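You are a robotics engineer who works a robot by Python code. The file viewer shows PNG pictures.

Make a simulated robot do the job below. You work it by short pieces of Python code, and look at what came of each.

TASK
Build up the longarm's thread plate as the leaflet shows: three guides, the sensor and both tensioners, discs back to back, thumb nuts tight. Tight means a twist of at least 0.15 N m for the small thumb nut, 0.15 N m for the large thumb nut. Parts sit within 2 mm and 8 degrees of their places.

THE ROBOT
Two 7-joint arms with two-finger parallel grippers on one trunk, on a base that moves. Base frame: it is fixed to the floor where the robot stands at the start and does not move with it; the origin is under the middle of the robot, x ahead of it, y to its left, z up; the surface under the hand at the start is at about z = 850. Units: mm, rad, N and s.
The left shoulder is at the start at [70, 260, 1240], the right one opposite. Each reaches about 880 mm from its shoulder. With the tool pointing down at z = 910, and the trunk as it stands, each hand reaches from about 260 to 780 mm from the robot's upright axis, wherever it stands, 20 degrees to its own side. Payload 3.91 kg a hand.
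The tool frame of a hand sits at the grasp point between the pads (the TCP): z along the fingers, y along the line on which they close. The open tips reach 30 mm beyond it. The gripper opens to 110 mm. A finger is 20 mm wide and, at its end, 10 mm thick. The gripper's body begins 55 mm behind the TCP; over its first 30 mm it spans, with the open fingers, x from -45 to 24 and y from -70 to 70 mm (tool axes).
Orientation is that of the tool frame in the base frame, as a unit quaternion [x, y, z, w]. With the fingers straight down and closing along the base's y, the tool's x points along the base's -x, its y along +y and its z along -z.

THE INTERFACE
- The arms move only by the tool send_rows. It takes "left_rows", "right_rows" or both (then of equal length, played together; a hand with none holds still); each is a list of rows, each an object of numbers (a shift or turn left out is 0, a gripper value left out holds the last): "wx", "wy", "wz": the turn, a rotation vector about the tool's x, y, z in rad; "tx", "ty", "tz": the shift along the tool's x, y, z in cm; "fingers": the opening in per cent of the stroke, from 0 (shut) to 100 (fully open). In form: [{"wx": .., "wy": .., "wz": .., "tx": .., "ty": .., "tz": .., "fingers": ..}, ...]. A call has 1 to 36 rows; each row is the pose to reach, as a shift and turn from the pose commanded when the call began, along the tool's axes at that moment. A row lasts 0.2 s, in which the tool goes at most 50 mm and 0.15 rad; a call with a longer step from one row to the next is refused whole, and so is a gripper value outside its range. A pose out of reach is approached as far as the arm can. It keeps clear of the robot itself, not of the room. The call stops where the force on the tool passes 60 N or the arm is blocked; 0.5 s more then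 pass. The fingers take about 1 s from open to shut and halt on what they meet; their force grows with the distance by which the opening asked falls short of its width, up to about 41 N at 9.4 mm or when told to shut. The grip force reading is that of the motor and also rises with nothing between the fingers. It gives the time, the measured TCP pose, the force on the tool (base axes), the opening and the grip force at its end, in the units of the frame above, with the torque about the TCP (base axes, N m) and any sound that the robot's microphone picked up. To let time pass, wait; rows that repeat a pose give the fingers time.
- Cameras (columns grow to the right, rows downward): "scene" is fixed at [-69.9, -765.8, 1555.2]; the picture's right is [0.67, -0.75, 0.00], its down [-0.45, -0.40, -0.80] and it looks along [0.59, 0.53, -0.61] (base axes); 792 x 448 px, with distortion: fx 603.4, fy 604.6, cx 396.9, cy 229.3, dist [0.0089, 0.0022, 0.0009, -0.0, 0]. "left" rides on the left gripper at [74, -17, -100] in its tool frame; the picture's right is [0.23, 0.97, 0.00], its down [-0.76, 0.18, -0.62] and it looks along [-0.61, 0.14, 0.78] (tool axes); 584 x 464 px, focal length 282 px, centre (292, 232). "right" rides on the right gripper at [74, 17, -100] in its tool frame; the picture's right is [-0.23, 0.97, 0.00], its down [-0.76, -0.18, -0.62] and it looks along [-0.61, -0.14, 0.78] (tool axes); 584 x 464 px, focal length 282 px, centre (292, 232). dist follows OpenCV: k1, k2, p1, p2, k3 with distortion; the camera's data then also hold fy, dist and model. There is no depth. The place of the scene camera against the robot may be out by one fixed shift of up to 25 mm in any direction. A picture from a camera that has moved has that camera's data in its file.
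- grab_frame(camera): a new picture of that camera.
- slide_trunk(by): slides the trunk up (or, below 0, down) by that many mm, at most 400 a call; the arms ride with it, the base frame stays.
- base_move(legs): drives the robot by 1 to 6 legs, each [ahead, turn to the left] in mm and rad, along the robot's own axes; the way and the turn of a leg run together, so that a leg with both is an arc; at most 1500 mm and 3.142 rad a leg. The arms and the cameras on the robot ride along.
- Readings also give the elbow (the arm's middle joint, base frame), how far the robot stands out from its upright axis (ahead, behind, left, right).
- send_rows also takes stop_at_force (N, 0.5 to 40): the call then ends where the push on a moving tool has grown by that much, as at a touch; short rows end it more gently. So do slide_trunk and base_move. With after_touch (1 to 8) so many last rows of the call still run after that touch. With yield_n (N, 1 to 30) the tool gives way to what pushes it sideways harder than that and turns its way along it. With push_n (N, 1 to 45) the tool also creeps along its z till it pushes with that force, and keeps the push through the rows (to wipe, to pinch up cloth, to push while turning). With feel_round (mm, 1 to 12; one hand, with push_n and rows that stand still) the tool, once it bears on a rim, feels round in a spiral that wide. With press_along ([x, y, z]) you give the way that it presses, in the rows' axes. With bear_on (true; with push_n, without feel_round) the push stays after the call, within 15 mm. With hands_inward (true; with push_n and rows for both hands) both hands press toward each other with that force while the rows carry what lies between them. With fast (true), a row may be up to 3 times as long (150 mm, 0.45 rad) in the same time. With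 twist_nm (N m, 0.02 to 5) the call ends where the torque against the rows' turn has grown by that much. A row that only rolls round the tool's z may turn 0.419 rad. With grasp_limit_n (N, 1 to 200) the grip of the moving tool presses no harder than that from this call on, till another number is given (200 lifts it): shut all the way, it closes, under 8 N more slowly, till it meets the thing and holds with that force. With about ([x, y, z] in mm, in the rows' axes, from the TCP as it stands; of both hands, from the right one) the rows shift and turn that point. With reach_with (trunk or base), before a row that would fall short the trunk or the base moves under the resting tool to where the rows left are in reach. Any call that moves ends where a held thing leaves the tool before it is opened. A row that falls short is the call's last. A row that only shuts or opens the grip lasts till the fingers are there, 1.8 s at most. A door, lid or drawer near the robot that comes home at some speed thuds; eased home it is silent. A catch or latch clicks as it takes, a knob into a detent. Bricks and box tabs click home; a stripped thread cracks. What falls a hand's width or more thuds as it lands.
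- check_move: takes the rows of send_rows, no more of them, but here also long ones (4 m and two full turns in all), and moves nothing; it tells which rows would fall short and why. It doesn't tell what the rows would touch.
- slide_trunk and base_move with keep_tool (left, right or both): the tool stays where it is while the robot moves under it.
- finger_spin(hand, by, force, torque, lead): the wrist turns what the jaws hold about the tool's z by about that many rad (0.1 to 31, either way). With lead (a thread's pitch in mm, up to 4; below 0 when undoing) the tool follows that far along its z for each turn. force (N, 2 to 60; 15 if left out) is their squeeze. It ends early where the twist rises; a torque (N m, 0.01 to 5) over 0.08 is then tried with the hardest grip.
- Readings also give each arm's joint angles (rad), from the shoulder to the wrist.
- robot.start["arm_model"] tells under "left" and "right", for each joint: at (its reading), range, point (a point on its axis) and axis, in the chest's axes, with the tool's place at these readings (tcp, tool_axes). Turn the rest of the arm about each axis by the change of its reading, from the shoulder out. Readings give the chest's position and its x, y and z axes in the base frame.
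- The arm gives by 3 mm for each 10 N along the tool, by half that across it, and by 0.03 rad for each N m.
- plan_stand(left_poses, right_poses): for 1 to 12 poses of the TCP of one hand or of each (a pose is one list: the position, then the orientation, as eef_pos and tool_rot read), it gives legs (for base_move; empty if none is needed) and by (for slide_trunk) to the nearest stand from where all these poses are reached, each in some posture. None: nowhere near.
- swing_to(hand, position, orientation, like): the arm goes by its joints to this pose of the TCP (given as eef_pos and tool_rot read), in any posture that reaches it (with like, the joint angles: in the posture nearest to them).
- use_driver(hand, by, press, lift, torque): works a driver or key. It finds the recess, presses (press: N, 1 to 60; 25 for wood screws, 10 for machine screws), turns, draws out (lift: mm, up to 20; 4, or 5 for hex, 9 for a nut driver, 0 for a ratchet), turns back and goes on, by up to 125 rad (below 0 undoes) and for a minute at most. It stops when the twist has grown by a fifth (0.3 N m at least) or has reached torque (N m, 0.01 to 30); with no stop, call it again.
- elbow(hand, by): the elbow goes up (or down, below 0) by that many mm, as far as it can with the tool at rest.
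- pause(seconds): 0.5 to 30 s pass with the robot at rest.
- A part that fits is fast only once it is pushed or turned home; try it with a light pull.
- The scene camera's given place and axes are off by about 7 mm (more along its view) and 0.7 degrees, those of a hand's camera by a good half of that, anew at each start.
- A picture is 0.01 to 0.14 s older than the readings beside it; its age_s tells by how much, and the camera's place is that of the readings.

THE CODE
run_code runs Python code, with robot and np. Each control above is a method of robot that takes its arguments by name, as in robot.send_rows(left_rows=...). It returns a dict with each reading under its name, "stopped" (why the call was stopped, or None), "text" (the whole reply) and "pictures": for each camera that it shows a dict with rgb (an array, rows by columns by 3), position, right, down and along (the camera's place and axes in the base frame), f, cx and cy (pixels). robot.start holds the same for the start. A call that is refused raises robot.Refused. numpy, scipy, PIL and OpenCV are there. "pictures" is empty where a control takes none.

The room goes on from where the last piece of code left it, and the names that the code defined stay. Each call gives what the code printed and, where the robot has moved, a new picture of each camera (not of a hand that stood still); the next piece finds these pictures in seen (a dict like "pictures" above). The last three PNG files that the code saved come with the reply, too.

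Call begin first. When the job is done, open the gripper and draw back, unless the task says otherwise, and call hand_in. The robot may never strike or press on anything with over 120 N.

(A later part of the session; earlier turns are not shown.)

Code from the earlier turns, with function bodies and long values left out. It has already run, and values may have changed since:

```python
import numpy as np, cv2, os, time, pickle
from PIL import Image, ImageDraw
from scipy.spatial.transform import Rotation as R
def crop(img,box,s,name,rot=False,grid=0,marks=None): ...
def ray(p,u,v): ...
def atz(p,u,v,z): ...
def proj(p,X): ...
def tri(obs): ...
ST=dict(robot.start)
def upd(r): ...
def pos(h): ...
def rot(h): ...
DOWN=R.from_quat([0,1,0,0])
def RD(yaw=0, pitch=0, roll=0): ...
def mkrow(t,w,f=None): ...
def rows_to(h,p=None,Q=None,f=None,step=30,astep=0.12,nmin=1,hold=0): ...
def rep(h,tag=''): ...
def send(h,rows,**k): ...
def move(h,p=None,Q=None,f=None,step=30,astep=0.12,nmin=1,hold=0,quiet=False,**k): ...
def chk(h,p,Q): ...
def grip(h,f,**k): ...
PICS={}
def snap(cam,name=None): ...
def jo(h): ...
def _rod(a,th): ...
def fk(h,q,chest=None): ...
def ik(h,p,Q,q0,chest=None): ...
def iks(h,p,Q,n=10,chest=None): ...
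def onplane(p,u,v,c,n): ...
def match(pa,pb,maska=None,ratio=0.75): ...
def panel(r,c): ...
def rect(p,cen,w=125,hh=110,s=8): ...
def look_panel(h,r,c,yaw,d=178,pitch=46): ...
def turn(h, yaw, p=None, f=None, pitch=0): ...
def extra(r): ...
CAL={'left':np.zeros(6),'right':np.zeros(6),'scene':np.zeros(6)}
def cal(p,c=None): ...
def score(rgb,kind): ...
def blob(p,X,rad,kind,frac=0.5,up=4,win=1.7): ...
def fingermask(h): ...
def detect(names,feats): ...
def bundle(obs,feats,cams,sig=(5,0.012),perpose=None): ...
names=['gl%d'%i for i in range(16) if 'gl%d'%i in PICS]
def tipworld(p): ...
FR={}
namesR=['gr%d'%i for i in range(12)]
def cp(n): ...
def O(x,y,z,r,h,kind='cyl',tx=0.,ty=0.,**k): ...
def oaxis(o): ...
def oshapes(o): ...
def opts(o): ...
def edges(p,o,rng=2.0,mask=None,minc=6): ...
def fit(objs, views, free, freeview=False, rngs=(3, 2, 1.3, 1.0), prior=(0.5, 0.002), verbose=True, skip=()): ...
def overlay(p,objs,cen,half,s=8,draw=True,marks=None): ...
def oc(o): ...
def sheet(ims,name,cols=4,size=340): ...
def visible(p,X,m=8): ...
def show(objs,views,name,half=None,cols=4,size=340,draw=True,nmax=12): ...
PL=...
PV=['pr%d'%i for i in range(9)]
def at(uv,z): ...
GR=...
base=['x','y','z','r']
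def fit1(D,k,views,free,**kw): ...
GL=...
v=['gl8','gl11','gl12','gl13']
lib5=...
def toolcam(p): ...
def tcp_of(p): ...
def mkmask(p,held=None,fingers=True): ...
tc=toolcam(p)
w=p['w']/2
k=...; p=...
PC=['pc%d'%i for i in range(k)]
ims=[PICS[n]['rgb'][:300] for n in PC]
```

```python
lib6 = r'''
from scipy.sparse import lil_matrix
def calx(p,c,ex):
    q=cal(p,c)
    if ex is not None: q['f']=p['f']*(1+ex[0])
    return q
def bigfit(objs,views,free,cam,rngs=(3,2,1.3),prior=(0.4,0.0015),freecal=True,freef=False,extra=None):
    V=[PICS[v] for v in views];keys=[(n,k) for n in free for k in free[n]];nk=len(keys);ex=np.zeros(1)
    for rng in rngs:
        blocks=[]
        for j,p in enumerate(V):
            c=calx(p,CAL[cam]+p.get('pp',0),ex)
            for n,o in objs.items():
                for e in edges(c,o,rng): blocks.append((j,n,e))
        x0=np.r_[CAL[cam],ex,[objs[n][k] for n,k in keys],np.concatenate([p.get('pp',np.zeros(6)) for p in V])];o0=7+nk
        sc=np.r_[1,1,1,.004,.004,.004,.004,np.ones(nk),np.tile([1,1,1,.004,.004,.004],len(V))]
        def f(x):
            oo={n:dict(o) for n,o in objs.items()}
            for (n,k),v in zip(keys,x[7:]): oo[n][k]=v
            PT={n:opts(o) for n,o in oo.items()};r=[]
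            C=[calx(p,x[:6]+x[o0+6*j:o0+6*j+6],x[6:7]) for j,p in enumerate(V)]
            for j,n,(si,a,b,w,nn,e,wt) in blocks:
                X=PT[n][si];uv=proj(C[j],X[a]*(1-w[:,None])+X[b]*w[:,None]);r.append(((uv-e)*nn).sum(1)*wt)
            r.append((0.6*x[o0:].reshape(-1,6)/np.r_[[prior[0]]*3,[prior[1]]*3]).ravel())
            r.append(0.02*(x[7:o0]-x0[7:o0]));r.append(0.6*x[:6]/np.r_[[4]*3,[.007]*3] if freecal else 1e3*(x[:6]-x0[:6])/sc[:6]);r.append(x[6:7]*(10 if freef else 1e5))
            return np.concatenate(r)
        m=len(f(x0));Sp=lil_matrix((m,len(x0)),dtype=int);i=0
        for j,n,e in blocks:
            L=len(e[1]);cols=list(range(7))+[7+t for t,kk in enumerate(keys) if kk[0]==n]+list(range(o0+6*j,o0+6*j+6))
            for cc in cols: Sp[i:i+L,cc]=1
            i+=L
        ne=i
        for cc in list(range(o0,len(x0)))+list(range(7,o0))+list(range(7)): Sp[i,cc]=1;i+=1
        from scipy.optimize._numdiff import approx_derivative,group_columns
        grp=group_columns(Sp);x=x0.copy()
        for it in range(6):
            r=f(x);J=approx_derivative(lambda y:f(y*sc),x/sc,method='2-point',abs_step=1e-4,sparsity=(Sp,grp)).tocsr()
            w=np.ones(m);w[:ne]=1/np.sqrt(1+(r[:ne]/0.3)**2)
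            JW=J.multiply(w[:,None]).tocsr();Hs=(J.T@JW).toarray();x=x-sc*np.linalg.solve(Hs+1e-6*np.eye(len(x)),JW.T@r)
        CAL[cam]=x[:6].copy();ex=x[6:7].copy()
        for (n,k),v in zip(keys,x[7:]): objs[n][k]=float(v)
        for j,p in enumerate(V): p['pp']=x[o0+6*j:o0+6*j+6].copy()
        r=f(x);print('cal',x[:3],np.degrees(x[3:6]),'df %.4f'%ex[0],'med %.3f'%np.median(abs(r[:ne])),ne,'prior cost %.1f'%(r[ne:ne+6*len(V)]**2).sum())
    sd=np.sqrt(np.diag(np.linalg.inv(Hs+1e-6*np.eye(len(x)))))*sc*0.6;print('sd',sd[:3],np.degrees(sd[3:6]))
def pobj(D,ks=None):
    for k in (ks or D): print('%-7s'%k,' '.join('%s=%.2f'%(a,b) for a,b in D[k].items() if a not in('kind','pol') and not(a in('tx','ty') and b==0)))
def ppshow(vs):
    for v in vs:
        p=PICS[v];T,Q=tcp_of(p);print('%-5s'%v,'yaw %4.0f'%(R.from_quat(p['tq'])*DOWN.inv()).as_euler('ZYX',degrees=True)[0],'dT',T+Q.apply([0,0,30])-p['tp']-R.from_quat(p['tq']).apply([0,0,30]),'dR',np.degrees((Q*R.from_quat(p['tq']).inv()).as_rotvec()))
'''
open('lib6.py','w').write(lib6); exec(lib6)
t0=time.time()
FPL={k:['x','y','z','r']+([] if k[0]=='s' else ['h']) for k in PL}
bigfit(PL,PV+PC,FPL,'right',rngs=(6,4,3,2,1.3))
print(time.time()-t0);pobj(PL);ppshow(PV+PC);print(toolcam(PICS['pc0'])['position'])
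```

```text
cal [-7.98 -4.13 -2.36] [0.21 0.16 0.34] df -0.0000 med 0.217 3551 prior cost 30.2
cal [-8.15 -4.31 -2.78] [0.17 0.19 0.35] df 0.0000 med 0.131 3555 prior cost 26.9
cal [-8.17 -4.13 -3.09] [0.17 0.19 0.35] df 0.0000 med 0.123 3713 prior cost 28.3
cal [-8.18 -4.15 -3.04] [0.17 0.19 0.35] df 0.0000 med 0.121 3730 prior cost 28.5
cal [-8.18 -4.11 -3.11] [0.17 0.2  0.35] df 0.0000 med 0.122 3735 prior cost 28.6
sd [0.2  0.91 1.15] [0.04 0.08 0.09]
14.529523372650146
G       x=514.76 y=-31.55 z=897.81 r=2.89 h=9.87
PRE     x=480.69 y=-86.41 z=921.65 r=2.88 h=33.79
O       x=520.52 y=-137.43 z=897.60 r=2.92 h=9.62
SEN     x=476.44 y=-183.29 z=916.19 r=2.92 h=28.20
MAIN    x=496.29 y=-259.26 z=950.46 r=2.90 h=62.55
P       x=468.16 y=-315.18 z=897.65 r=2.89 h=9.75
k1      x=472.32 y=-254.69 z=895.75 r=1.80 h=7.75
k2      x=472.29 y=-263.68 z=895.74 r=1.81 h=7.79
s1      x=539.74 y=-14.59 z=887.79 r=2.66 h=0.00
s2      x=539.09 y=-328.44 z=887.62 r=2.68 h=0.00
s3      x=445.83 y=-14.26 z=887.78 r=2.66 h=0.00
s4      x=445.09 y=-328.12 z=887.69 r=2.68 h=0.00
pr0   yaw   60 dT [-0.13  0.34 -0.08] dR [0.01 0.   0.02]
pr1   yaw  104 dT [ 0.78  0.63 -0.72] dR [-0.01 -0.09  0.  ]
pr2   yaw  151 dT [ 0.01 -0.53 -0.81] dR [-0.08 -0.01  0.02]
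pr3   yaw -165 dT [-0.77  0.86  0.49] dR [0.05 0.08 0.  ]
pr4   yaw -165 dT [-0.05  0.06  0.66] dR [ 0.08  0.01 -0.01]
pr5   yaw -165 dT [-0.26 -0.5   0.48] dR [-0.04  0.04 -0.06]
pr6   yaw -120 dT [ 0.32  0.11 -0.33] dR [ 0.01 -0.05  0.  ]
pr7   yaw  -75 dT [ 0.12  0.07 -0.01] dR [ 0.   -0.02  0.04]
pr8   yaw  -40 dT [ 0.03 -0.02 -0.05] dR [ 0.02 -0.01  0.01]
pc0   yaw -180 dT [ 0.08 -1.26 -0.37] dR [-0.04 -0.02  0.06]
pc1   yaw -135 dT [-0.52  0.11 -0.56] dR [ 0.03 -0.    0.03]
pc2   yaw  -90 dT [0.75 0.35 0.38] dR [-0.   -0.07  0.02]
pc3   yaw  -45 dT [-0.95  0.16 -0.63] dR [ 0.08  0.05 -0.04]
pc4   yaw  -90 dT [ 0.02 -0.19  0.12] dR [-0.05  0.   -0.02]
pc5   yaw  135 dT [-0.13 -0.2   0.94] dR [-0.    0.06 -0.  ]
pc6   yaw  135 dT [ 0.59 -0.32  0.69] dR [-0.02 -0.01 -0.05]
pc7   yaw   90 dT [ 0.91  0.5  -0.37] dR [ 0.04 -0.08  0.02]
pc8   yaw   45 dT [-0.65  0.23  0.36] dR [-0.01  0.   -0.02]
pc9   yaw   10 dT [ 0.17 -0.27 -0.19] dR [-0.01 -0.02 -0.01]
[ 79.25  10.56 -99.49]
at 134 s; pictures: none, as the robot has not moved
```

```python
def remap(D,oldviews,newviews):
    # carry objects over to the new calibration by re-triangulating their centres
    for k,o in D.items():
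        X=oc(o);Y=X-oaxis(o)*o['h']
        Xn=tri([(n,*proj(a,X)) for a,n in zip(oldviews,newviews)])[0];o['x'],o['y'],o['z']=Xn
oldcal=np.array([-7.51,-4.5,2.45,*np.radians([0.45,0.04,0.55])])
old=[cal(PICS[n],oldcal+PICS[n]['pp']) for n in namesR]
for n in namesR: PICS[n]['pp']=np.zeros(6)
obs=detect(namesR,FR);c,X,res,pp=bundle(obs,FR,[],perpose=(0.4,0.0015))
for n in pp: PICS[n]['pp']=pp[n]
remap(GR,old,[cp(n) for n in namesR])
GR['feltC'].update(kind='ring',h=0);GR['pegE'].update(h=10);GR['dial'].update(kind='ring',h=0)
ALL={**PL,**{k:GR[k] for k in('feltC','orange','purple','pegD','bnut','dial','spacer','ldisc2')}}
FA={**FPL,**dict(feltC=base,orange=base+['h'],purple=base+['h'],pegD=base+['h'],bnut=base+['h','tx','ty'],dial=base+['tx','ty','rh'],spacer=base+['h','rh'],ldisc2=base)}
bigfit(ALL,PV+PC+namesR,FA,'right',rngs=(3,2,1.3,1))
pobj(ALL);ppshow(PV+PC+namesR);print(toolcam(PICS['pc0'])['position'])
```

```text
cal [-7.92 -4.09 -3.13] [0.13 0.13 0.41] df 0.0000 med 0.152 10212 prior cost 48.5
cal [-7.91 -4.08 -3.15] [0.13 0.13 0.4 ] df 0.0000 med 0.147 10263 prior cost 49.0
cal [-7.9  -4.04 -3.18] [0.13 0.13 0.4 ] df 0.0000 med 0.142 10271 prior cost 48.8
cal [-7.9  -4.05 -3.17] [0.13 0.13 0.4 ] df 0.0000 med 0.140 10237 prior cost 48.5
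sd [0.1  0.34 0.38] [0.02 0.03 0.03]
G       x=514.91 y=-31.74 z=898.17 r=2.89 h=9.85
PRE     x=480.78 y=-86.48 z=921.93 r=2.88 h=33.76
O       x=520.51 y=-137.52 z=897.88 r=2.91 h=9.62
SEN     x=476.39 y=-183.30 z=916.44 r=2.92 h=28.18
MAIN    x=496.11 y=-259.29 z=950.71 r=2.89 h=62.55
P       x=467.90 y=-315.18 z=897.94 r=2.86 h=9.86
k1      x=472.14 y=-254.68 z=895.99 r=1.80 h=7.75
k2      x=472.13 y=-263.65 z=896.02 r=1.80 h=7.81
s1      x=539.90 y=-14.84 z=888.17 r=2.66 h=0.00
s2      x=538.81 y=-328.52 z=887.93 r=2.68 h=0.00
s3      x=446.09 y=-14.41 z=888.20 r=2.66 h=0.00
s4      x=444.90 y=-328.06 z=887.98 r=2.67 h=0.00
feltC   x=491.51 y=-405.37 z=871.27 r=9.50 h=0.00
orange  x=491.33 y=-469.24 z=883.68 r=6.72 h=15.86
purple  x=555.51 y=-405.52 z=883.23 r=6.86 h=15.27
pegD    x=427.60 y=-405.02 z=868.33 r=6.31 h=10.51
bnut    x=434.02 y=-552.01 z=873.64 r=14.71 h=9.56 tx=0.13 ty=-0.30 rh=3.00
dial    x=541.54 y=-518.57 z=867.97 r=16.16 h=0.00 tx=-0.27 ty=0.25 rh=3.28
spacer  x=561.29 y=-457.72 z=865.95 r=7.00 h=7.68 rh=3.33
ldisc2  x=427.33 y=-468.98 z=871.86 r=21.15 h=0.00
pr0   yaw   60 dT [-0.33  0.23  0.07] dR [-0.03 -0.01  0.04]
pr1   yaw  104 dT [ 0.82  0.49 -0.7 ] dR [-0.03 -0.09 -0.  ]
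pr2   yaw  151 dT [ 0.18 -0.59 -0.83] dR [-0.09 -0.03  0.01]
pr3   yaw -165 dT [-0.64  0.92  0.5 ] dR [0.03 0.06 0.  ]
pr4   yaw -165 dT [0.02 0.2  0.76] dR [ 0.05  0.01 -0.  ]
pr5   yaw -165 dT [-0.35 -0.42  0.52] dR [-0.03  0.02 -0.07]
pr6   yaw -120 dT [ 0.21  0.25 -0.29] dR [ 0.02 -0.03  0.  ]
pr7   yaw  -75 dT [ 0.03  0.15 -0.01] dR [ 0.01 -0.02  0.03]
pr8   yaw  -40 dT [-0.13  0.1   0.07] dR [-0.04  0.05  0.01]
pc0   yaw -180 dT [ 0.15 -1.28 -0.32] dR [-0.05 -0.03  0.06]
pc1   yaw -135 dT [-0.54  0.15 -0.53] dR [ 0.04 -0.    0.04]
pc2   yaw  -90 dT [0.65 0.35 0.44] dR [-0.   -0.06  0.03]
pc3   yaw  -45 dT [-1.08  0.04 -0.66] dR [ 0.08  0.06 -0.06]
pc4   yaw  -90 dT [-0.06 -0.18  0.14] dR [-0.04  0.01 -0.02]
pc5   yaw  135 dT [ 0.   -0.31  1.01] dR [-0.02  0.05 -0.01]
pc6   yaw  135 dT [ 0.72 -0.43  0.78] dR [-0.05 -0.01 -0.05]
pc7   yaw   90 dT [ 0.97  0.32 -0.37] dR [ 0.02 -0.08  0.02]
pc8   yaw   45 dT [-0.66 -0.    0.46] dR [-0.01  0.02 -0.03]
pc9   yaw   10 dT [ 0.09 -0.47 -0.11] dR [ 0.   -0.01 -0.02]
gr0   yaw -165 dT [-0.43 -0.08 -0.05] dR [ 0.01  0.06 -0.05]
gr1   yaw -120 dT [ 0.62  0.05 -0.04] dR [-0.02 -0.08 -0.  ]
gr2   yaw  -75 dT [-0.55 -0.47  0.71] dR [-0.13  0.04 -0.09]
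gr3   yaw  -75 dT [ 0.42 -0.74  0.1 ] dR [-0.07 -0.08 -0.02]
gr4   yaw -120 dT [ 0.13  0.02 -0.09] dR [-0.05  0.01  0.02]
gr5   yaw -165 dT [-0.27 -0.22 -0.1 ] dR [ 0.1  -0.03  0.05]
gr6   yaw  150 dT [-0.07  0.43 -1.11] dR [ 0.02 -0.05 -0.  ]
gr7   yaw  105 dT [-0.43  0.06  0.39] dR [0.06 0.04 0.02]
gr8   yaw  105 dT [ 0.58 -0.03 -0.65] dR [-0.09 -0.09  0.06]
gr9   yaw   60 dT [-0.77  0.11  0.15] dR [0.03 0.07 0.06]
gr10  yaw   20 dT [0.67 0.37 0.32] dR [ 0.04 -0.03 -0.08]
gr11  yaw   20 dT [ 0.11  0.65 -0.5 ] dR [ 0.02 -0.02  0.05]
[ 79.18  10.83 -99.58]
at 134 s; pictures: none, as the robot has not moved
```

```python
p=PICS['pc0'];tc=toolcam(p);w=p['w']/2
crop(p['rgb'],(230,140,390,300),6,'b.png',marks=proj(tc,np.array([[x,s*y,z] for x in(-10,10) for y in(w,w+10) for s in(-1,1) for z in (30,10)])))
move('right',[510,-200,1030],RD(60))
turn('right',180,[490,-420,1020])
ims=[];k=0
for (x,y,z,yaw) in [(480,100,1030,180),(480,0,1020,180),(490,-50,990,180),(490,-40,990,-135),(490,-40,990,-90),(490,20,990,-45),(500,20,1000,-90),(500,20,990,135),(500,-30,990,135),(500,0,990,90)]:
    turn('left',yaw,[x,y,z]);p=snap('left','pl%d'%k);k+=1;ims.append(p['rgb'][:300])
PLV=['pl%d'%i for i in range(k)];print(jo('left'))
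Image.fromarray(np.vstack([np.hstack(ims[i:i+2]) for i in range(0,10,2)])).save('a.png')
```

```text
right t 136.2 p [ 511.3 -199.6 1033. ] ypr [60.4  0.1  0.1] F [ 1.   0.5 -0.8] T [ 0.04 -0.01  0.03] w 14.5 gf 0.1 stop None
 right t 139.9 p [ 487.2 -421.1 1018.1] ypr [179.8  -0.    0. ] F [-0.2  0.5  1.1] T [0.01 0.   0.05] w 14.5 gf 0.1 stop None
 left t 141.7 p [ 478.9  100.3 1029.5] ypr [179.7  -0.    0.1] F [ 0.3  0.  -0.4] T [-0.01  0.01  0.  ] w 110.0 gf 0.0 stop None
 left t 143.0 p [ 479.4    1.3 1022.2] ypr [179.9   0.   -0.3] F [ 0.4 -0.3  0.5] T [-0.01 -0.01  0.01] w 110.0 gf 0.1 stop None
 left t 144.0 p [491.8 -51.1 986.3] ypr [179.9  -0.1  -0. ] F [ 0.   1.1 -1.2] T [-0.03  0.04 -0.03] w 110.0 gf 0.0 stop None
 left t 145.6 p [489.8 -41.7 991.6] ypr [-134.6    0.1   -0.2] F [-0.5  0.4 -0.2] T [-0.03  0.    0.02] w 110.0 gf 0.1 stop None
 left t 147.3 p [489.9 -39.4 990.1] ypr [-90.2  -0.1   0.1] F [-0.4  0.2  0.5] T [ 0.04  0.   -0.02] w 110.0 gf 0.0 stop None
 left t 148.9 p [491.1  19.7 989. ] ypr [-44.8   0.5   0.1] F [-0.8  0.8  0. ] T [0.02 0.01 0.04] w 110.0 gf 0.2 stop None
 left t 150.6 p [ 499.7   20.7 1001.2] ypr [-90.3  -0.2  -0.4] F [ 0.   0.2 -0.1] T [-0.02  0.    0.  ] w 110.0 gf 0.1 stop None
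 left t 155.1 p [499.4  19.8 990.3] ypr [135.2   0.3   0.1] F [-0.3 -0.2 -0.3] T [-0.01  0.    0.01] w 110.0 gf 0.1 stop None
 left t 156.1 p [500.8 -30.8 990.6] ypr [134.7  -0.1   0.2] F [-0.8  0.1  0.2] T [ 0.02 -0.01  0.04] w 110.0 gf 0.0 stop None
 left t 157.6 p [499.4   2.3 988.3] ypr [90.2  0.3 -0.2] F [ 0.6  0.3 -0.4] T [0.02 0.02 0.01] w 110.0 gf 0.0 stop None
[ 1.97 -0.11 -2.2   1.63 -0.88  0.36 -1.4 ]
at 158 s; pictures: scene, right, left, b.png, a.png
```

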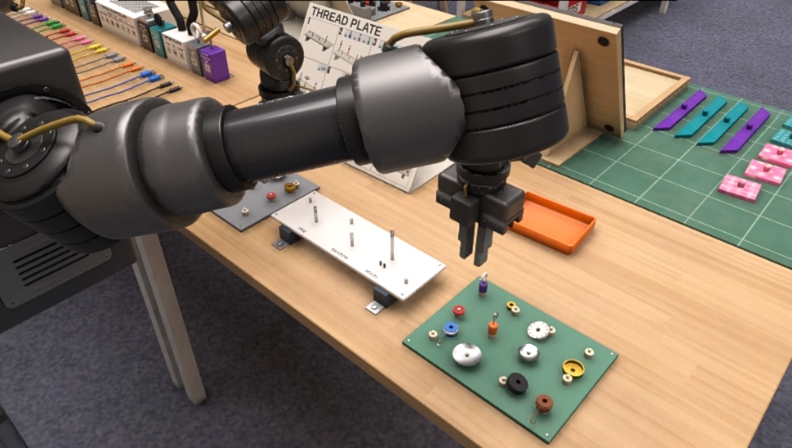

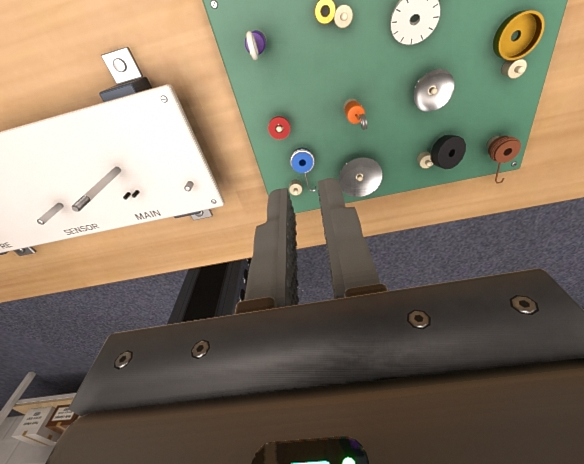

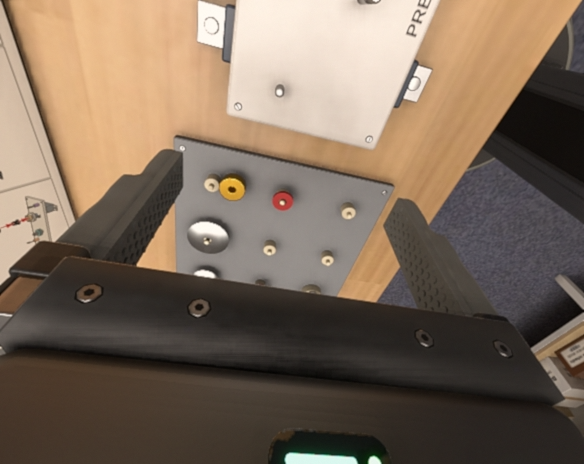

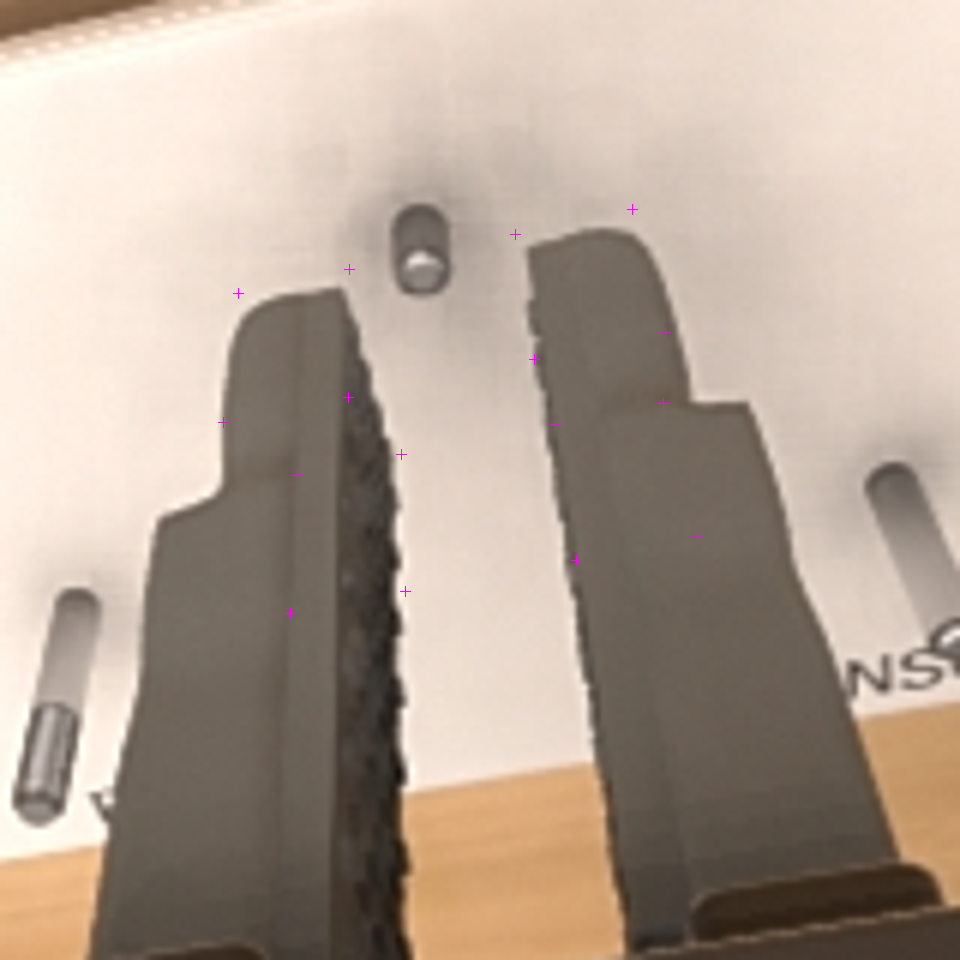

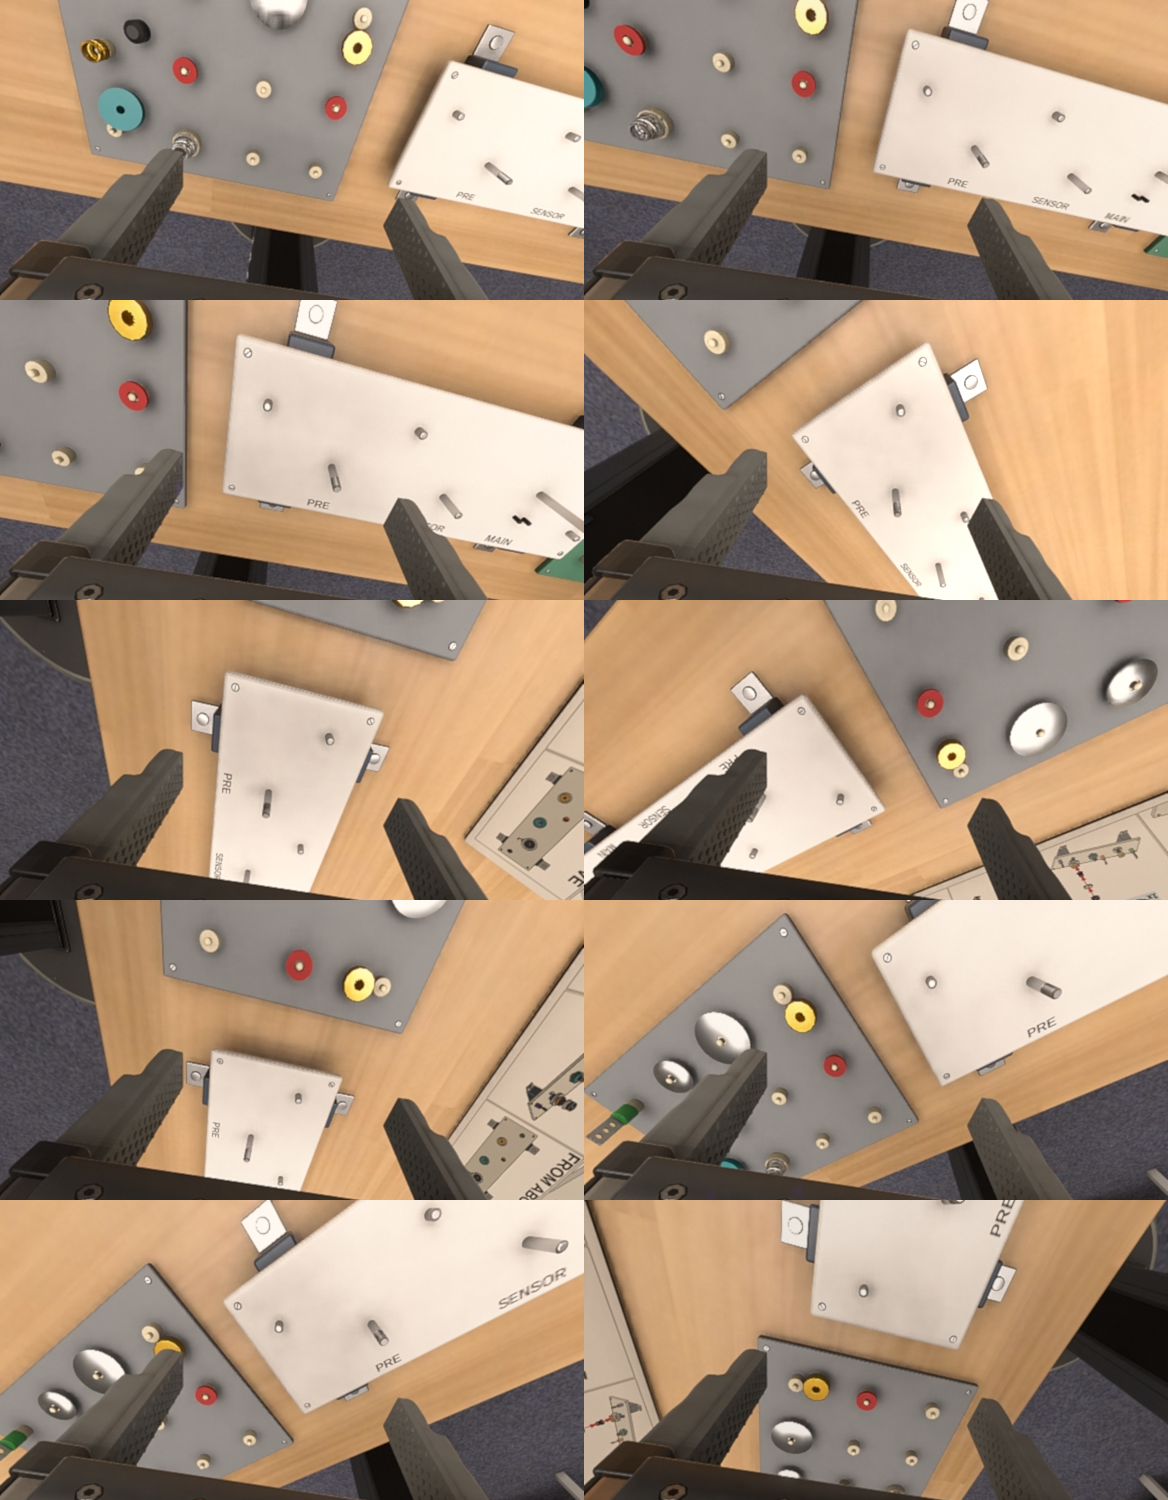

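```python
GL['teal'].update(kind='ring',h=0);GL['snut'].update(kind='ring',h=0,tx=0,ty=0)
oldL=[cp(n) for n in names]
ALL2={**{k:dict(o) for k,o in PL.items()},**{k:GL[k] for k in('feltA','feltB','cap','teal','pegA','pegB','pegC','green','ldisc1','snut')}}
FB=dict(feltA=base,feltB=base,cap=base+['h'],teal=base+['tx','ty','rh'],pegA=base+['h'],pegB=base+['h'],pegC=base+['h'],green=base+['h'],ldisc1=base,snut=base+['rh'])
keep={k:dict(o) for k,o in GL.items() if k not in FB}
bigfit(ALL2,names+PLV,FB,'left',rngs=(4,3,2,1.3,1))
remap(keep,oldL,[cp(n) for n in names]);GL.update(keep)
pobj(GL);ppshow(names+PLV);print(toolcam(PICS['pl0'])['position'])
```

```text
cal [-0.16 -0.29 -0.18] [0.   0.08 0.16] df 0.0000 med 0.199 9512 prior cost 59.5
cal [-0.14 -0.3  -0.11] [0.02 0.1  0.14] df 0.0000 med 0.140 9770 prior cost 74.6
cal [-0.12 -0.28 -0.11] [0.02 0.09 0.13] df 0.0000 med 0.132 9829 prior cost 75.6
cal [-0.12 -0.29 -0.11] [0.02 0.09 0.13] df 0.0000 med 0.127 9835 prior cost 75.6
cal [-0.12 -0.28 -0.1 ] [0.03 0.09 0.13] df 0.0000 med 0.126 9826 prior cost 75.3
sd [0.11 0.13 0.13] [0.03 0.02 0.02]
feltA   x=494.04 y=190.71 z=870.86 r=9.40 h=0.00
feltB   x=493.44 y=62.52 z=870.93 r=9.41 h=0.00
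cap     x=512.11 y=227.48 z=872.32 r=7.24 h=14.28 r2=5.84 c=1.80
teal    x=452.07 y=244.54 z=872.17 r=17.02 h=0.00 tx=0.29 ty=-0.13 rh=3.24
pegA    x=493.76 y=126.60 z=867.84 r=6.38 h=0.61
pegB    x=429.70 y=126.94 z=868.24 r=6.24 h=10.77
pegC    x=429.41 y=62.80 z=868.17 r=6.31 h=10.65
green   x=558.43 y=254.43 z=883.55 r=6.89 h=15.55
sdisc1  x=558.17 y=190.34 z=866.89 r=15.22 h=0.00
ldisc1  x=557.80 y=126.29 z=866.45 r=21.15 h=0.00 tx=-0.01 ty=0.01
snut    x=539.36 y=60.26 z=871.30 r=11.11 h=0.00 rh=3.34
spring  x=494.39 y=254.00 z=883.33 r=6.00 h=0.00
cone    x=434.71 y=191.60 z=886.58 r=6.46 h=0.00
pegT    x=430.16 y=254.97 z=867.23 r=6.30 h=10.00
pegSn   x=557.39 y=61.58 z=867.02 r=6.30 h=10.00
gl0   yaw  -15 dT [-0.   -1.12 -0.5 ] dR [-0.05  0.01 -0.12]
gl1   yaw  -15 dT [-0.02  0.19  0.37] dR [ 0.01 -0.02 -0.  ]
gl2   yaw  -60 dT [-0.84 -0.4   0.06] dR [ 0.01  0.08 -0.03]
gl3   yaw -105 dT [-0.33  0.33  0.34] dR [-0.   -0.03 -0.04]
gl4   yaw -150 dT [-1.29 -0.    0.97] dR [-0.06  0.14  0.02]
gl5   yaw  165 dT [-0.17 -0.77 -0.39] dR [-0.09  0.04  0.01]
gl6   yaw  120 dT [-1.05 -1.04  0.54] dR [-0.11  0.17  0.04]
gl7   yaw   75 dT [-0.37 -0.57 -0.49] dR [-0.09  0.07 -0.  ]
gl8   yaw   75 dT [ 0.12 -1.27 -0.4 ] dR [-0.07  0.1  -0.03]
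gl9   yaw  120 dT [-0.47 -0.37 -0.4 ] dR [-0.05  0.04 -0.01]
gl10  yaw  165 dT [-0.13 -0.49 -0.37] dR [-0.    0.03  0.04]
gl11  yaw  165 dT [-0.11 -0.7  -1.  ] dR [-0.02  0.03  0.06]
gl12  yaw -150 dT [-0.49  0.7   0.09] dR [ 0.01  0.06 -0.02]
gl13  yaw -105 dT [-0.31  0.31 -0.54] dR [ 0.07 -0.03  0.1 ]
gl14  yaw -105 dT [0.56 0.13 0.38] dR [ 0.  -0.1  0. ]
gl15  yaw -150 dT [-0.9  -0.78 -0.67] dR [-0.01  0.04  0.  ]
pl0   yaw  180 dT [ 0.23 -0.42  0.43] dR [ 0.05 -0.01 -0.08]
pl1   yaw  180 dT [-0.41 -0.97  0.27] dR [0.07 0.06 0.04]
pl2   yaw  180 dT [-0.57 -0.59  0.57] dR [0.08 0.05 0.1 ]
pl3   yaw -135 dT [-0.41 -1.29  1.  ] dR [-0.1   0.07 -0.  ]
pl4   yaw  -90 dT [-1.39 -1.11  0.02] dR [-0.11  0.16 -0.06]
pl5   yaw  -45 dT [-1.15 -0.98 -0.  ] dR [-0.05  0.14  0.04]
pl6   yaw  -90 dT [-1.67  0.11 -0.14] dR [ 0.02  0.2  -0.05]
pl7   yaw  135 dT [-0.49  0.11 -0.33] dR [-0.11  0.07 -0.08]
pl8   yaw  135 dT [-0.48 -0.81 -0.19] dR [-0.04  0.05  0.02]
pl9   yaw   90 dT [-0.39 -1.91 -0.37] dR [-0.16 -0.    0.05]
[  72.44  -16.91 -100.53]
at 158 s; pictures: none, as the robot has not moved
```

```python
for k,fr in dict(sdisc2=base,cup=base+['h','rh','zh'],pegS=['x','y'],pegDi=['x','y'],pegCu=['x','y'],pegN=['x','y'],pegE=base,brown=base+['h']).items():
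    if k.startswith('peg'): GR[k].update(z=868.3,h=10.4,r=6.3)
    fit1(GR,k,namesR,fr,rngs=(1.5,1,.8))
GR['blue'].update(r=9.5,z=871);fit1(GR,'blue',namesR,base+['rh'],rngs=(1.5,1,.8))
GL['pegA'].update(kind='ring',h=0)
fit1(GL,'sdisc1',names+PLV,base,rngs=(1.5,1,.8))
lib7 = r'''
def register(p,lm,rngs=(4,2.5,1.5,1.0),prior=(1.0,0.002),pp0=None):
    x=np.zeros(6) if pp0 is None else pp0.copy();x00=x.copy();sc=np.array([1,1,1,.004,.004,.004]);used={}
    pr=0.6/np.r_[[prior[0]]*3,[prior[1]]*3]
    for rng in rngs:
        c=cal(p,CAL[p['cam']]+x);Xs=[];N=[];E=[];Wt=[];used={}
        for n,o in lm.items():
            es=edges(c,o,rng)
            if not es: continue
            PT=opts(o)
            for si,a,b,w,nn,e,wt in es:
                Xs.append(PT[si][a]*(1-w[:,None])+PT[si][b]*w[:,None]);N.append(nn);E.append(e);Wt.append(wt);used[n]=used.get(n,0)+len(a)
        if not Xs: p['pp']=x;return 9,{}
        Xs,N,E,Wt=map(np.concatenate,(Xs,N,E,Wt))
        g=lambda y:((proj(cal(p,CAL[p['cam']]+y),Xs)-E)*N).sum(1)*Wt
        for it in range(8):
            r=g(x);J=np.stack([(g(x+sc*1e-3*np.eye(6)[i])-r)/1e-3 for i in range(6)],1)
            w=1/(1+(r/(0.3*rng))**2)
            x=x-sc*np.linalg.solve(J.T@(J*w[:,None])+np.diag((pr*sc)**2),J.T@(w*r)+pr*sc*pr*(x-x00))
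    p['pp']=x
    return np.median(abs(g(x)/Wt)),used
HELD={'left':None,'right':None}   # object in the tool frame (z of the model = -tool z)
LAST={};BIAS={'left':np.array([-.5,-.55,0]),'right':np.zeros(3)}
FLIP=R.from_quat([0,1,0,0])
def heldpts(h):
    o=HELD[h]
    if o is None: return None
    X=np.concatenate(opts(o));
    if o.get('up'): X=np.r_[X,opts(o)[0][:48]+[0,0,o['up']]]
    return FLIP.apply(X)
def reg(h,quiet=False,name=None,**k):
    p=snap(h,name);p['mask']=mkmask(p,heldpts(h))
    M=np.array([p['right'],p['down'],p['along']]);pp0=np.r_[M@BIAS[h],0,0,0]
    med,used=register(p,LM,pp0=pp0,**k);T,Q=tcp_of(p);p['T']=T;p['Q']=Q;p['med']=med;p['used']=used;LAST[h]=p
    if not quiet: print('reg tip',T+Q.apply([0,0,30]),'corr',T+Q.apply([0,0,30])-p['tp']-R.from_quat(p['tq']).apply([0,0,30]),'tilt',np.degrees(Q.apply([0,0,1])[:2]),'med %.2f'%med,'n',sum(used.values()),len(used))
    return p
def shift(h,d,w=None,step=8,f=None,hold=0,**k):
    # a shift d (and a turn w) in base axes, from the commanded pose
    Ri=rot(h).inv();t=Ri.apply(np.asarray(d,float));w=np.zeros(3) if w is None else Ri.apply(w)
    n=int(min(36-hold,max(1,np.ceil(np.linalg.norm(t)/step),np.ceil(np.linalg.norm(w)/0.1))))
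    r=send(h,[mkrow(t*i/n,w*i/n,f) for i in list(range(1,n+1))+[n]*hold],**k)
    if r['stopped']: print('  stopped:',r['stopped'])
    return r
def servo(h,target,Q=None,pt=(0,0,30),tol=0.5,tolz=0.7,n=6,quiet=False):
    # bring the tool point pt to the target of the map
    for i in range(n+1):
        p=reg(h,quiet=True);e=np.array(target,float)-p['T']-p['Q'].apply(pt)
        w=np.zeros(3) if Q is None else (Q*p['Q'].inv()).as_rotvec()
        if not quiet: print('  servo err',e,'ang',np.degrees(w),'med %.2f'%p['med'],'n',sum(p['used'].values()),len(p['used']))
        if (np.hypot(*e[:2])<tol and abs(e[2])<tolz and np.linalg.norm(w)<0.012) or i==n: return p
        if np.linalg.norm(w)<0.006: w=w*0
        g=1.0 if np.linalg.norm(e)>2 else 0.7
        shift(h,g*e-np.cross(w,p['Q'].apply(pt)),w,step=10)
def tipto(h,tip,Q,pt=(0,0,30),**k):
    return move(h,np.array(tip,float)-Q.apply(pt)-BIAS[h],Q,**k)
def lmshow(p,name,box=(0,0,584,330),s=2.3,extra=()):
    c=cp(p);im=crop(p['rgb'],box,s,None);d=ImageDraw.Draw(im)
    for o in list(LM.values())+list(extra):
        for X in opts(o):
            if ((X-c['position'])@c['along']).min()<30: continue
            for a in (proj(c,X[::2])-box[:2]+0.5)*s: d.point([a[0],a[1]],fill=(255,0,255))
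    im.save(name)
'''
open('lib7.py','w').write(lib7); exec(lib7)
LM={**PL,**{k:GR[k] for k in('feltC','orange','purple','pegD','pegE','bnut','dial','spacer','ldisc2','cup','sdisc2')},**{k:GL[k] for k in('feltA','feltB','cap','teal','pegA','pegB','pegC','green','ldisc1','snut','sdisc1')}}
turn('left',180,[480,200,1040])
move('right',[520,-205,1020],RD(180),f=0)
tipto('right',[520,-205,900],RD(180))
p=servo('right',[520,-205,894],RD(180));reg('right')
r=shift('right',[0,0,-12],step=1,stop_at_force=2);rep('right');extra(r);p=reg('right')
r=upd(robot.pause(seconds=0.6));rep('right')
lmshow(p,'a.png')
```

```text
sdisc2  x=491.14 y=-533.21 z=871.93 r=15.45 | n 676 med|r| 0.29
cup     x=512.98 y=-594.53 z=867.23 r=13.74 h=8.83 rh=3.38 zh=-5.16 | n 648 med|r| 0.28
pegS    x=555.28 y=-469.45 | n 452 med|r| 0.19
pegDi   x=555.08 y=-533.48 | n 383 med|r| 0.21
pegCu   x=490.87 y=-597.09 | n 370 med|r| 0.19
pegN    x=427.11 y=-532.89 | n 381 med|r| 0.23
pegE    x=554.83 y=-597.38 z=868.10 r=6.34 | n 282 med|r| 0.13
brown   x=426.71 y=-597.14 z=879.21 r=10.66 h=10.59 | n 413 med|r| 0.21
blue    x=455.28 y=-418.09 z=869.91 r=10.47 rh=3.35 | n 807 med|r| 0.20
sdisc1  x=558.13 y=190.32 z=866.74 r=15.49 | n 965 med|r| 0.19
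 left t 160.4 p [ 478.3  200.7 1042.4] ypr [-179.9   -0.3    0.2] F [ 0.3 -0.2  0.7] T [ 0.    0.02 -0.01] w 110.0 gf 0.0 stop None
 right t 162.5 p [ 519.  -202.6 1015.5] ypr [-179.9    0.     0.1] F [0.3 0.4 0.3] T [0.02 0.   0.01] w 0.0 gf 27.6 stop None
 right t 163.5 p [ 519.  -206.1  931.8] ypr [-179.9    0.1    0.1] F [-0.2 -0.5  0. ] T [-0.01  0.05 -0.02] w 0.0 gf 27.3 stop None
  servo err [ 1.43  0.83 -7.92] ang [ 0.12  0.   -0.2 ] med 0.13 n 359 13
  servo err [-0.25  0.16  0.08] ang [-0.14  0.   -0.19] med 0.13 n 339 11
reg tip [ 520.25 -205.16  893.92] corr [-0.95 -0.56 -0.08] tilt [0.   0.14] med 0.14 n 339 11
  stopped: stopped in row 8 (right hand): the force on the tool changed by as much as was asked; the commanded pose now lies on the row's line, as far along as the tool got
 right t 166.3 p [ 523.3 -204.2  919. ] ypr [-179.9   -0.     0. ] F [-1.3 -0.9  0.6] T [-0.01  0.01 -0.01] w 0.0 gf 27.9 stop stopped in row 8 (right hand): the force on the tool changed by as much as was asked; the commanded pose now lies on the row's line, as far along as the tool got
  >> stopped in row 8 (right hand): the force on the tool changed by as much as was asked; the commanded pose now lies on the row's line, as far along as the tool got
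reg tip [ 523.98 -203.88  888.95] corr [ 0.68  0.32 -0.05] tilt [0.05 0.01] med 0.11 n 307 11
 right t 166.9 p [ 522.6 -206.5  919.1] ypr [-179.9   -0.     0. ] F [ 0.1 -0.9  0.7] T [-0.01  0.03  0.05] w 0.0 gf 27.5 stop None
at 167 s; pictures: scene, right, left, a.png
```

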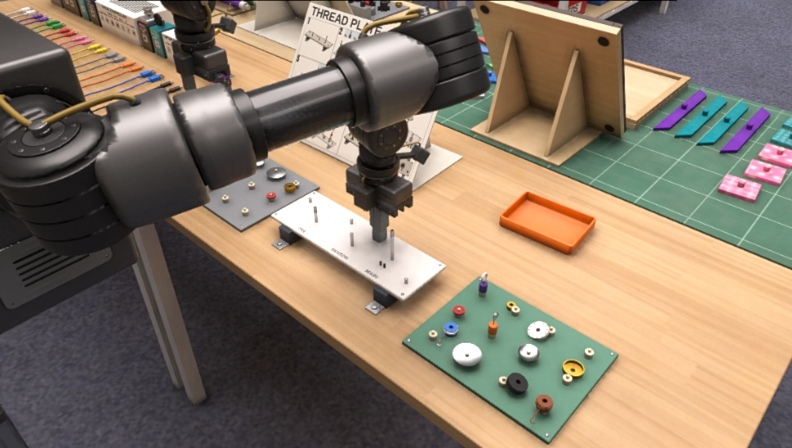

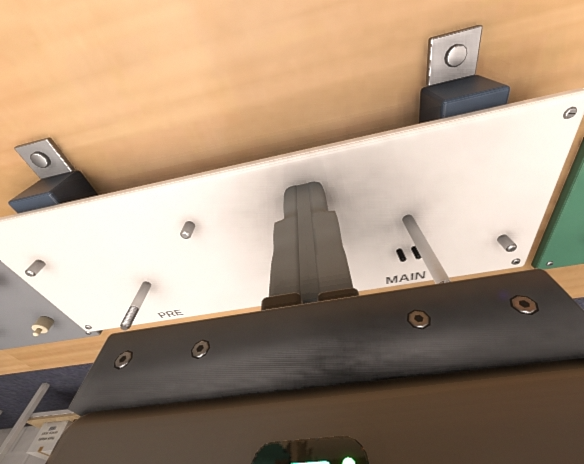

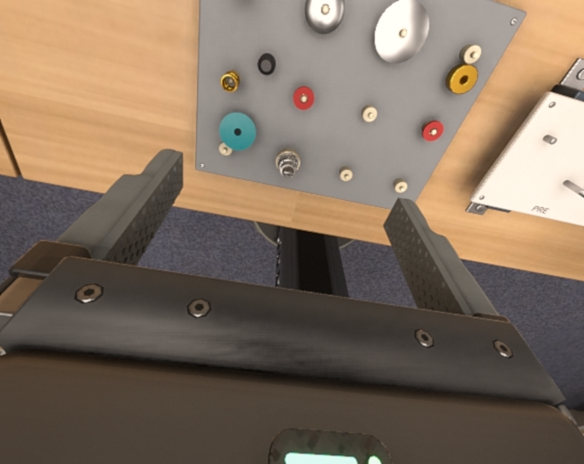

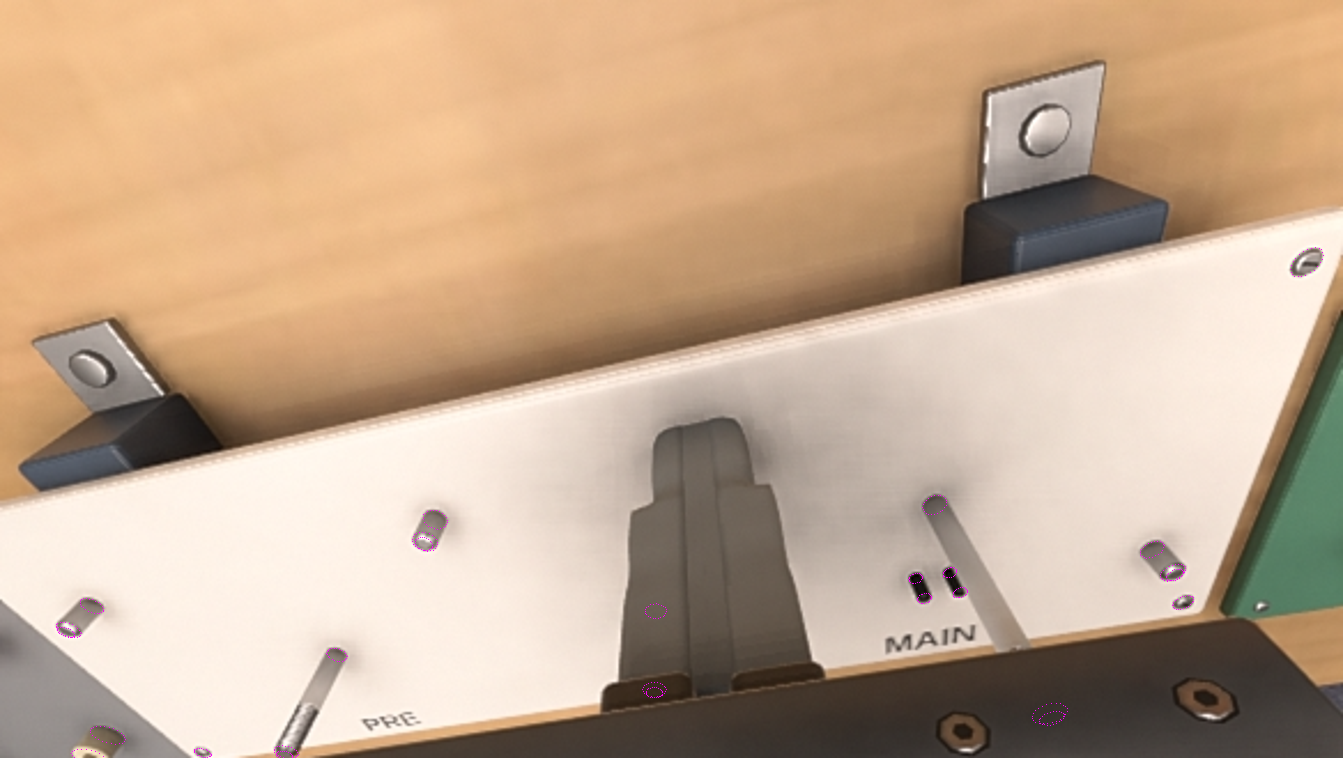

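```python
def tipnow(h,tag='',pt=(0,0,30)):
    p=reg(h,quiet=True);t=p['T']+p['Q'].apply(pt)
    print(tag,'tip',t,'read',p['tp']+R.from_quat(p['tq']).apply(pt),'F',np.array(ST[h+'_wrist_force']),'med %.2f'%p['med'],'t',ST['t']);return t
for trial in range(2):
    shift('right',[0,0,7]);servo('right',[520,-205,894],RD(180),quiet=True);tipnow('right','start')
    for i in range(8):
        shift('right',[0,0,-1],hold=2);tipnow('right',i)
        if ST['right_wrist_force'][2]>4: break
shift('right',[0,0,8]);servo('right',[520,-205,894],RD(180),quiet=True);tipnow('right','start')
r=shift('right',[0,0,-12],step=1,stop_at_force=4);tipnow('right','touch');extra(r)
shift('right',[0,0,6]);servo('right',[520,-205,891],RD(180),quiet=True);tipnow('right','start')
r=send('right',[mkrow([0,0,0],[0,0,0])]*8,push_n=4);tipnow('right','push');extra(r)
shift('right',[0,0,10]);tipnow('right')
```

```text
start tip [ 518.31 -205.59  895.07] read [ 520.1 -205.3  893.5] F [-0.2  0.3 -1. ] med 0.13 t 170.6
0 tip [ 519.66 -205.42  892.58] read [ 520.  -205.   893.3] F [-0.4  0.2 -0.6] med 0.13 t 171.3
1 tip [ 519.52 -205.28  892.61] read [ 519.9 -204.9  893.3] F [ 0.2 -1.  -0.5] med 0.14 t 172.0
2 tip [ 520.2  -204.77  890.52] read [ 519.9 -205.   891.2] F [-0.4  0.1 -0.7] med 0.14 t 172.7
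3 tip [ 520.95 -206.35  891.69] read [ 521.1 -205.5  890.9] F [ 0.1 -0.3  0.3] med 0.11 t 173.4
4 tip [ 519.82 -204.47  889.13] read [ 520.9 -204.9  889.3] F [-0.1 -0.1 -1.1] med 0.13 t 174.1
5 tip [ 521.53 -203.65  887.48] read [ 521.2 -204.5  887.8] F [-0.6  0.6  1.6] med 0.11 t 174.8
6 tip [ 521.52 -203.65  887.49] read [ 521.2 -204.5  887.8] F [ 0.2 -0.6  2.2] med 0.11 t 175.5
7 tip [ 521.52 -203.65  887.48] read [ 521.2 -204.5  887.8] F [-0.1 -0.3  2.1] med 0.12 t 176.2
start tip [ 519.85 -204.54  894.15] read [ 520.5 -203.9  893.5] F [-0.4 -1.1  0.3] med 0.14 t 179.5
0 tip [ 519.07 -205.14  891.16] read [ 520.  -204.   892.4] F [-0.3  0.3 -0.2] med 0.14 t 180.2
1 tip [ 521.34 -204.2   891.4 ] read [ 520.4 -203.6  891.2] F [ 0.8 -0.8 -0.5] med 0.13 t 180.9
2 tip [ 520.22 -202.23  891.7 ] read [ 519.5 -202.6  890.5] F [-0.5 -0.4  0.4] med 0.11 t 181.8
3 tip [ 519.23 -204.97  889.05] read [ 518.9 -204.8  889.3] F [ 0.   0.2 -0.3] med 0.14 t 182.5
4 tip [ 519.76 -205.16  888.46] read [ 520.3 -204.6  887.6] F [ 0.5 -0.6  0.9] med 0.12 t 183.2
5 tip [ 519.76 -205.17  888.46] read [ 520.3 -204.6  887.6] F [ 0.2 -1.4  2.5] med 0.12 t 183.9
6 tip [ 519.74 -205.15  888.46] read [ 520.3 -204.6  887.6] F [0.4 0.5 5.7] med 0.11 t 184.6
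start tip [ 519.35 -204.45  892.9 ] read [ 519.6 -203.9  893.7] F [-0.3  0.1 -0.7] med 0.14 t 188.1
  stopped: stopped in row 11 (right hand): the force on the tool changed by as much as was asked; the commanded pose now lies on the row's line, as far along as the tool got
touch tip [ 519.23 -203.11  888.94] read [ 520.2 -203.2  888.5] F [ 0.   0.2 -0.5] med 0.12 t 190.8
  >> stopped in row 11 (right hand): the force on the tool changed by as much as was asked; the commanded pose now lies on the row's line, as far along as the tool got
start tip [ 522.14 -205.44  892.91] read [ 521.5 -204.4  893. ] F [ 0.  -0.6 -0.2] med 0.14 t 194.8
push tip [ 519.07 -203.73  888.38] read [ 520.16 -203.1   887.8 ] F [ 0.6 -0.1  5.8] med 0.13 t 196.6
 tip [ 520.16 -203.81  896.34] read [ 520.  -204.1  896.3] F [ 0.5 -0.5  0. ] med 0.12 t 197.4
at 197 s; pictures: scene, right
```

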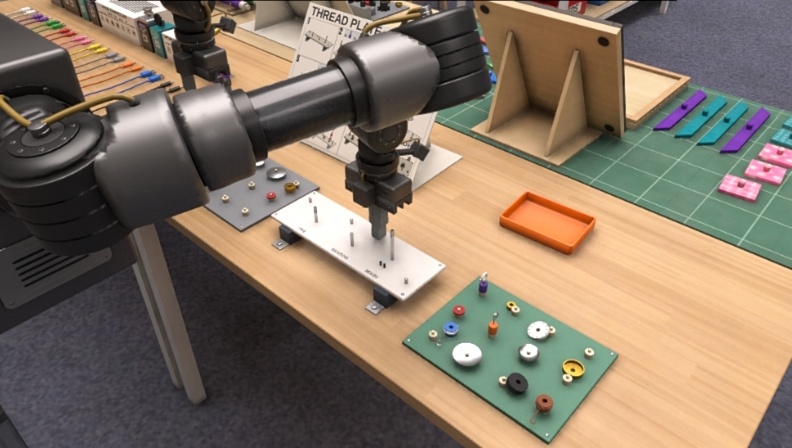

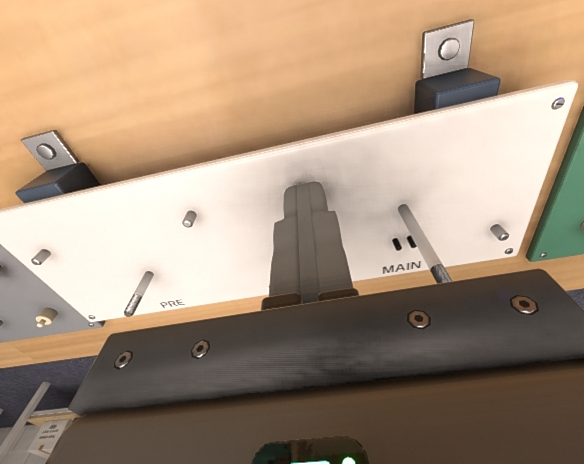

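```python
for n in PC[:6]+PLV[:6]:
    p=PICS[n];tc=toolcam(p);print(n,tc['position'],np.round(tc['along']*1000,1),np.round(tc['right']*1000,1))
```

```text
pc0 [ 79.18  10.83 -99.58] [-605.5 -140.6  783.3] [-232.3  972.6   -5. ]
pc1 [  79.11   11.89 -100.68] [-605.9 -139.9  783.1] [-230.8  973.    -4.8]
pc2 [ 77.88   9.29 -99.99] [-606.4 -138.5  783. ] [-230.6  973.    -6.5]
pc3 [  79.58    9.24 -100.56] [-607.1 -138.   782.6] [-230.5  973.1   -7.2]
pc4 [ 79.67  10.95 -99.22] [-605.4 -139.6  783.6] [-230.9  973.    -5. ]
pc5 [ 80.67  12.11 -98.99] [-603.9 -139.9  784.7] [-231.9  972.7   -5. ]
pl0 [  72.44  -16.91 -100.53] [-605.1  145.5  782.7] [227.2 973.8  -5.3]
pl1 [ 74.71 -16.23 -99.81] [-606.3  144.5  782. ] [225.7 974.2  -5.1]
pl2 [  75.01  -16.33 -100.05] [-605.7  143.6  782.7] [225.7 974.2  -4.1]
pl3 [ 75.09 -18.26 -98.23] [-606.7  144.8  781.7] [227.  973.9  -4.2]
pl4 [ 73.84 -16.35 -99.52] [-606.9  145.3  781.4] [228.8 973.5  -3.3]
pl5 [  73.66  -16.95 -101.32] [-606.   140.3  783. ] [225.1 974.3  -0.4]
at 197 s; pictures: none, as the robot has not moved
```

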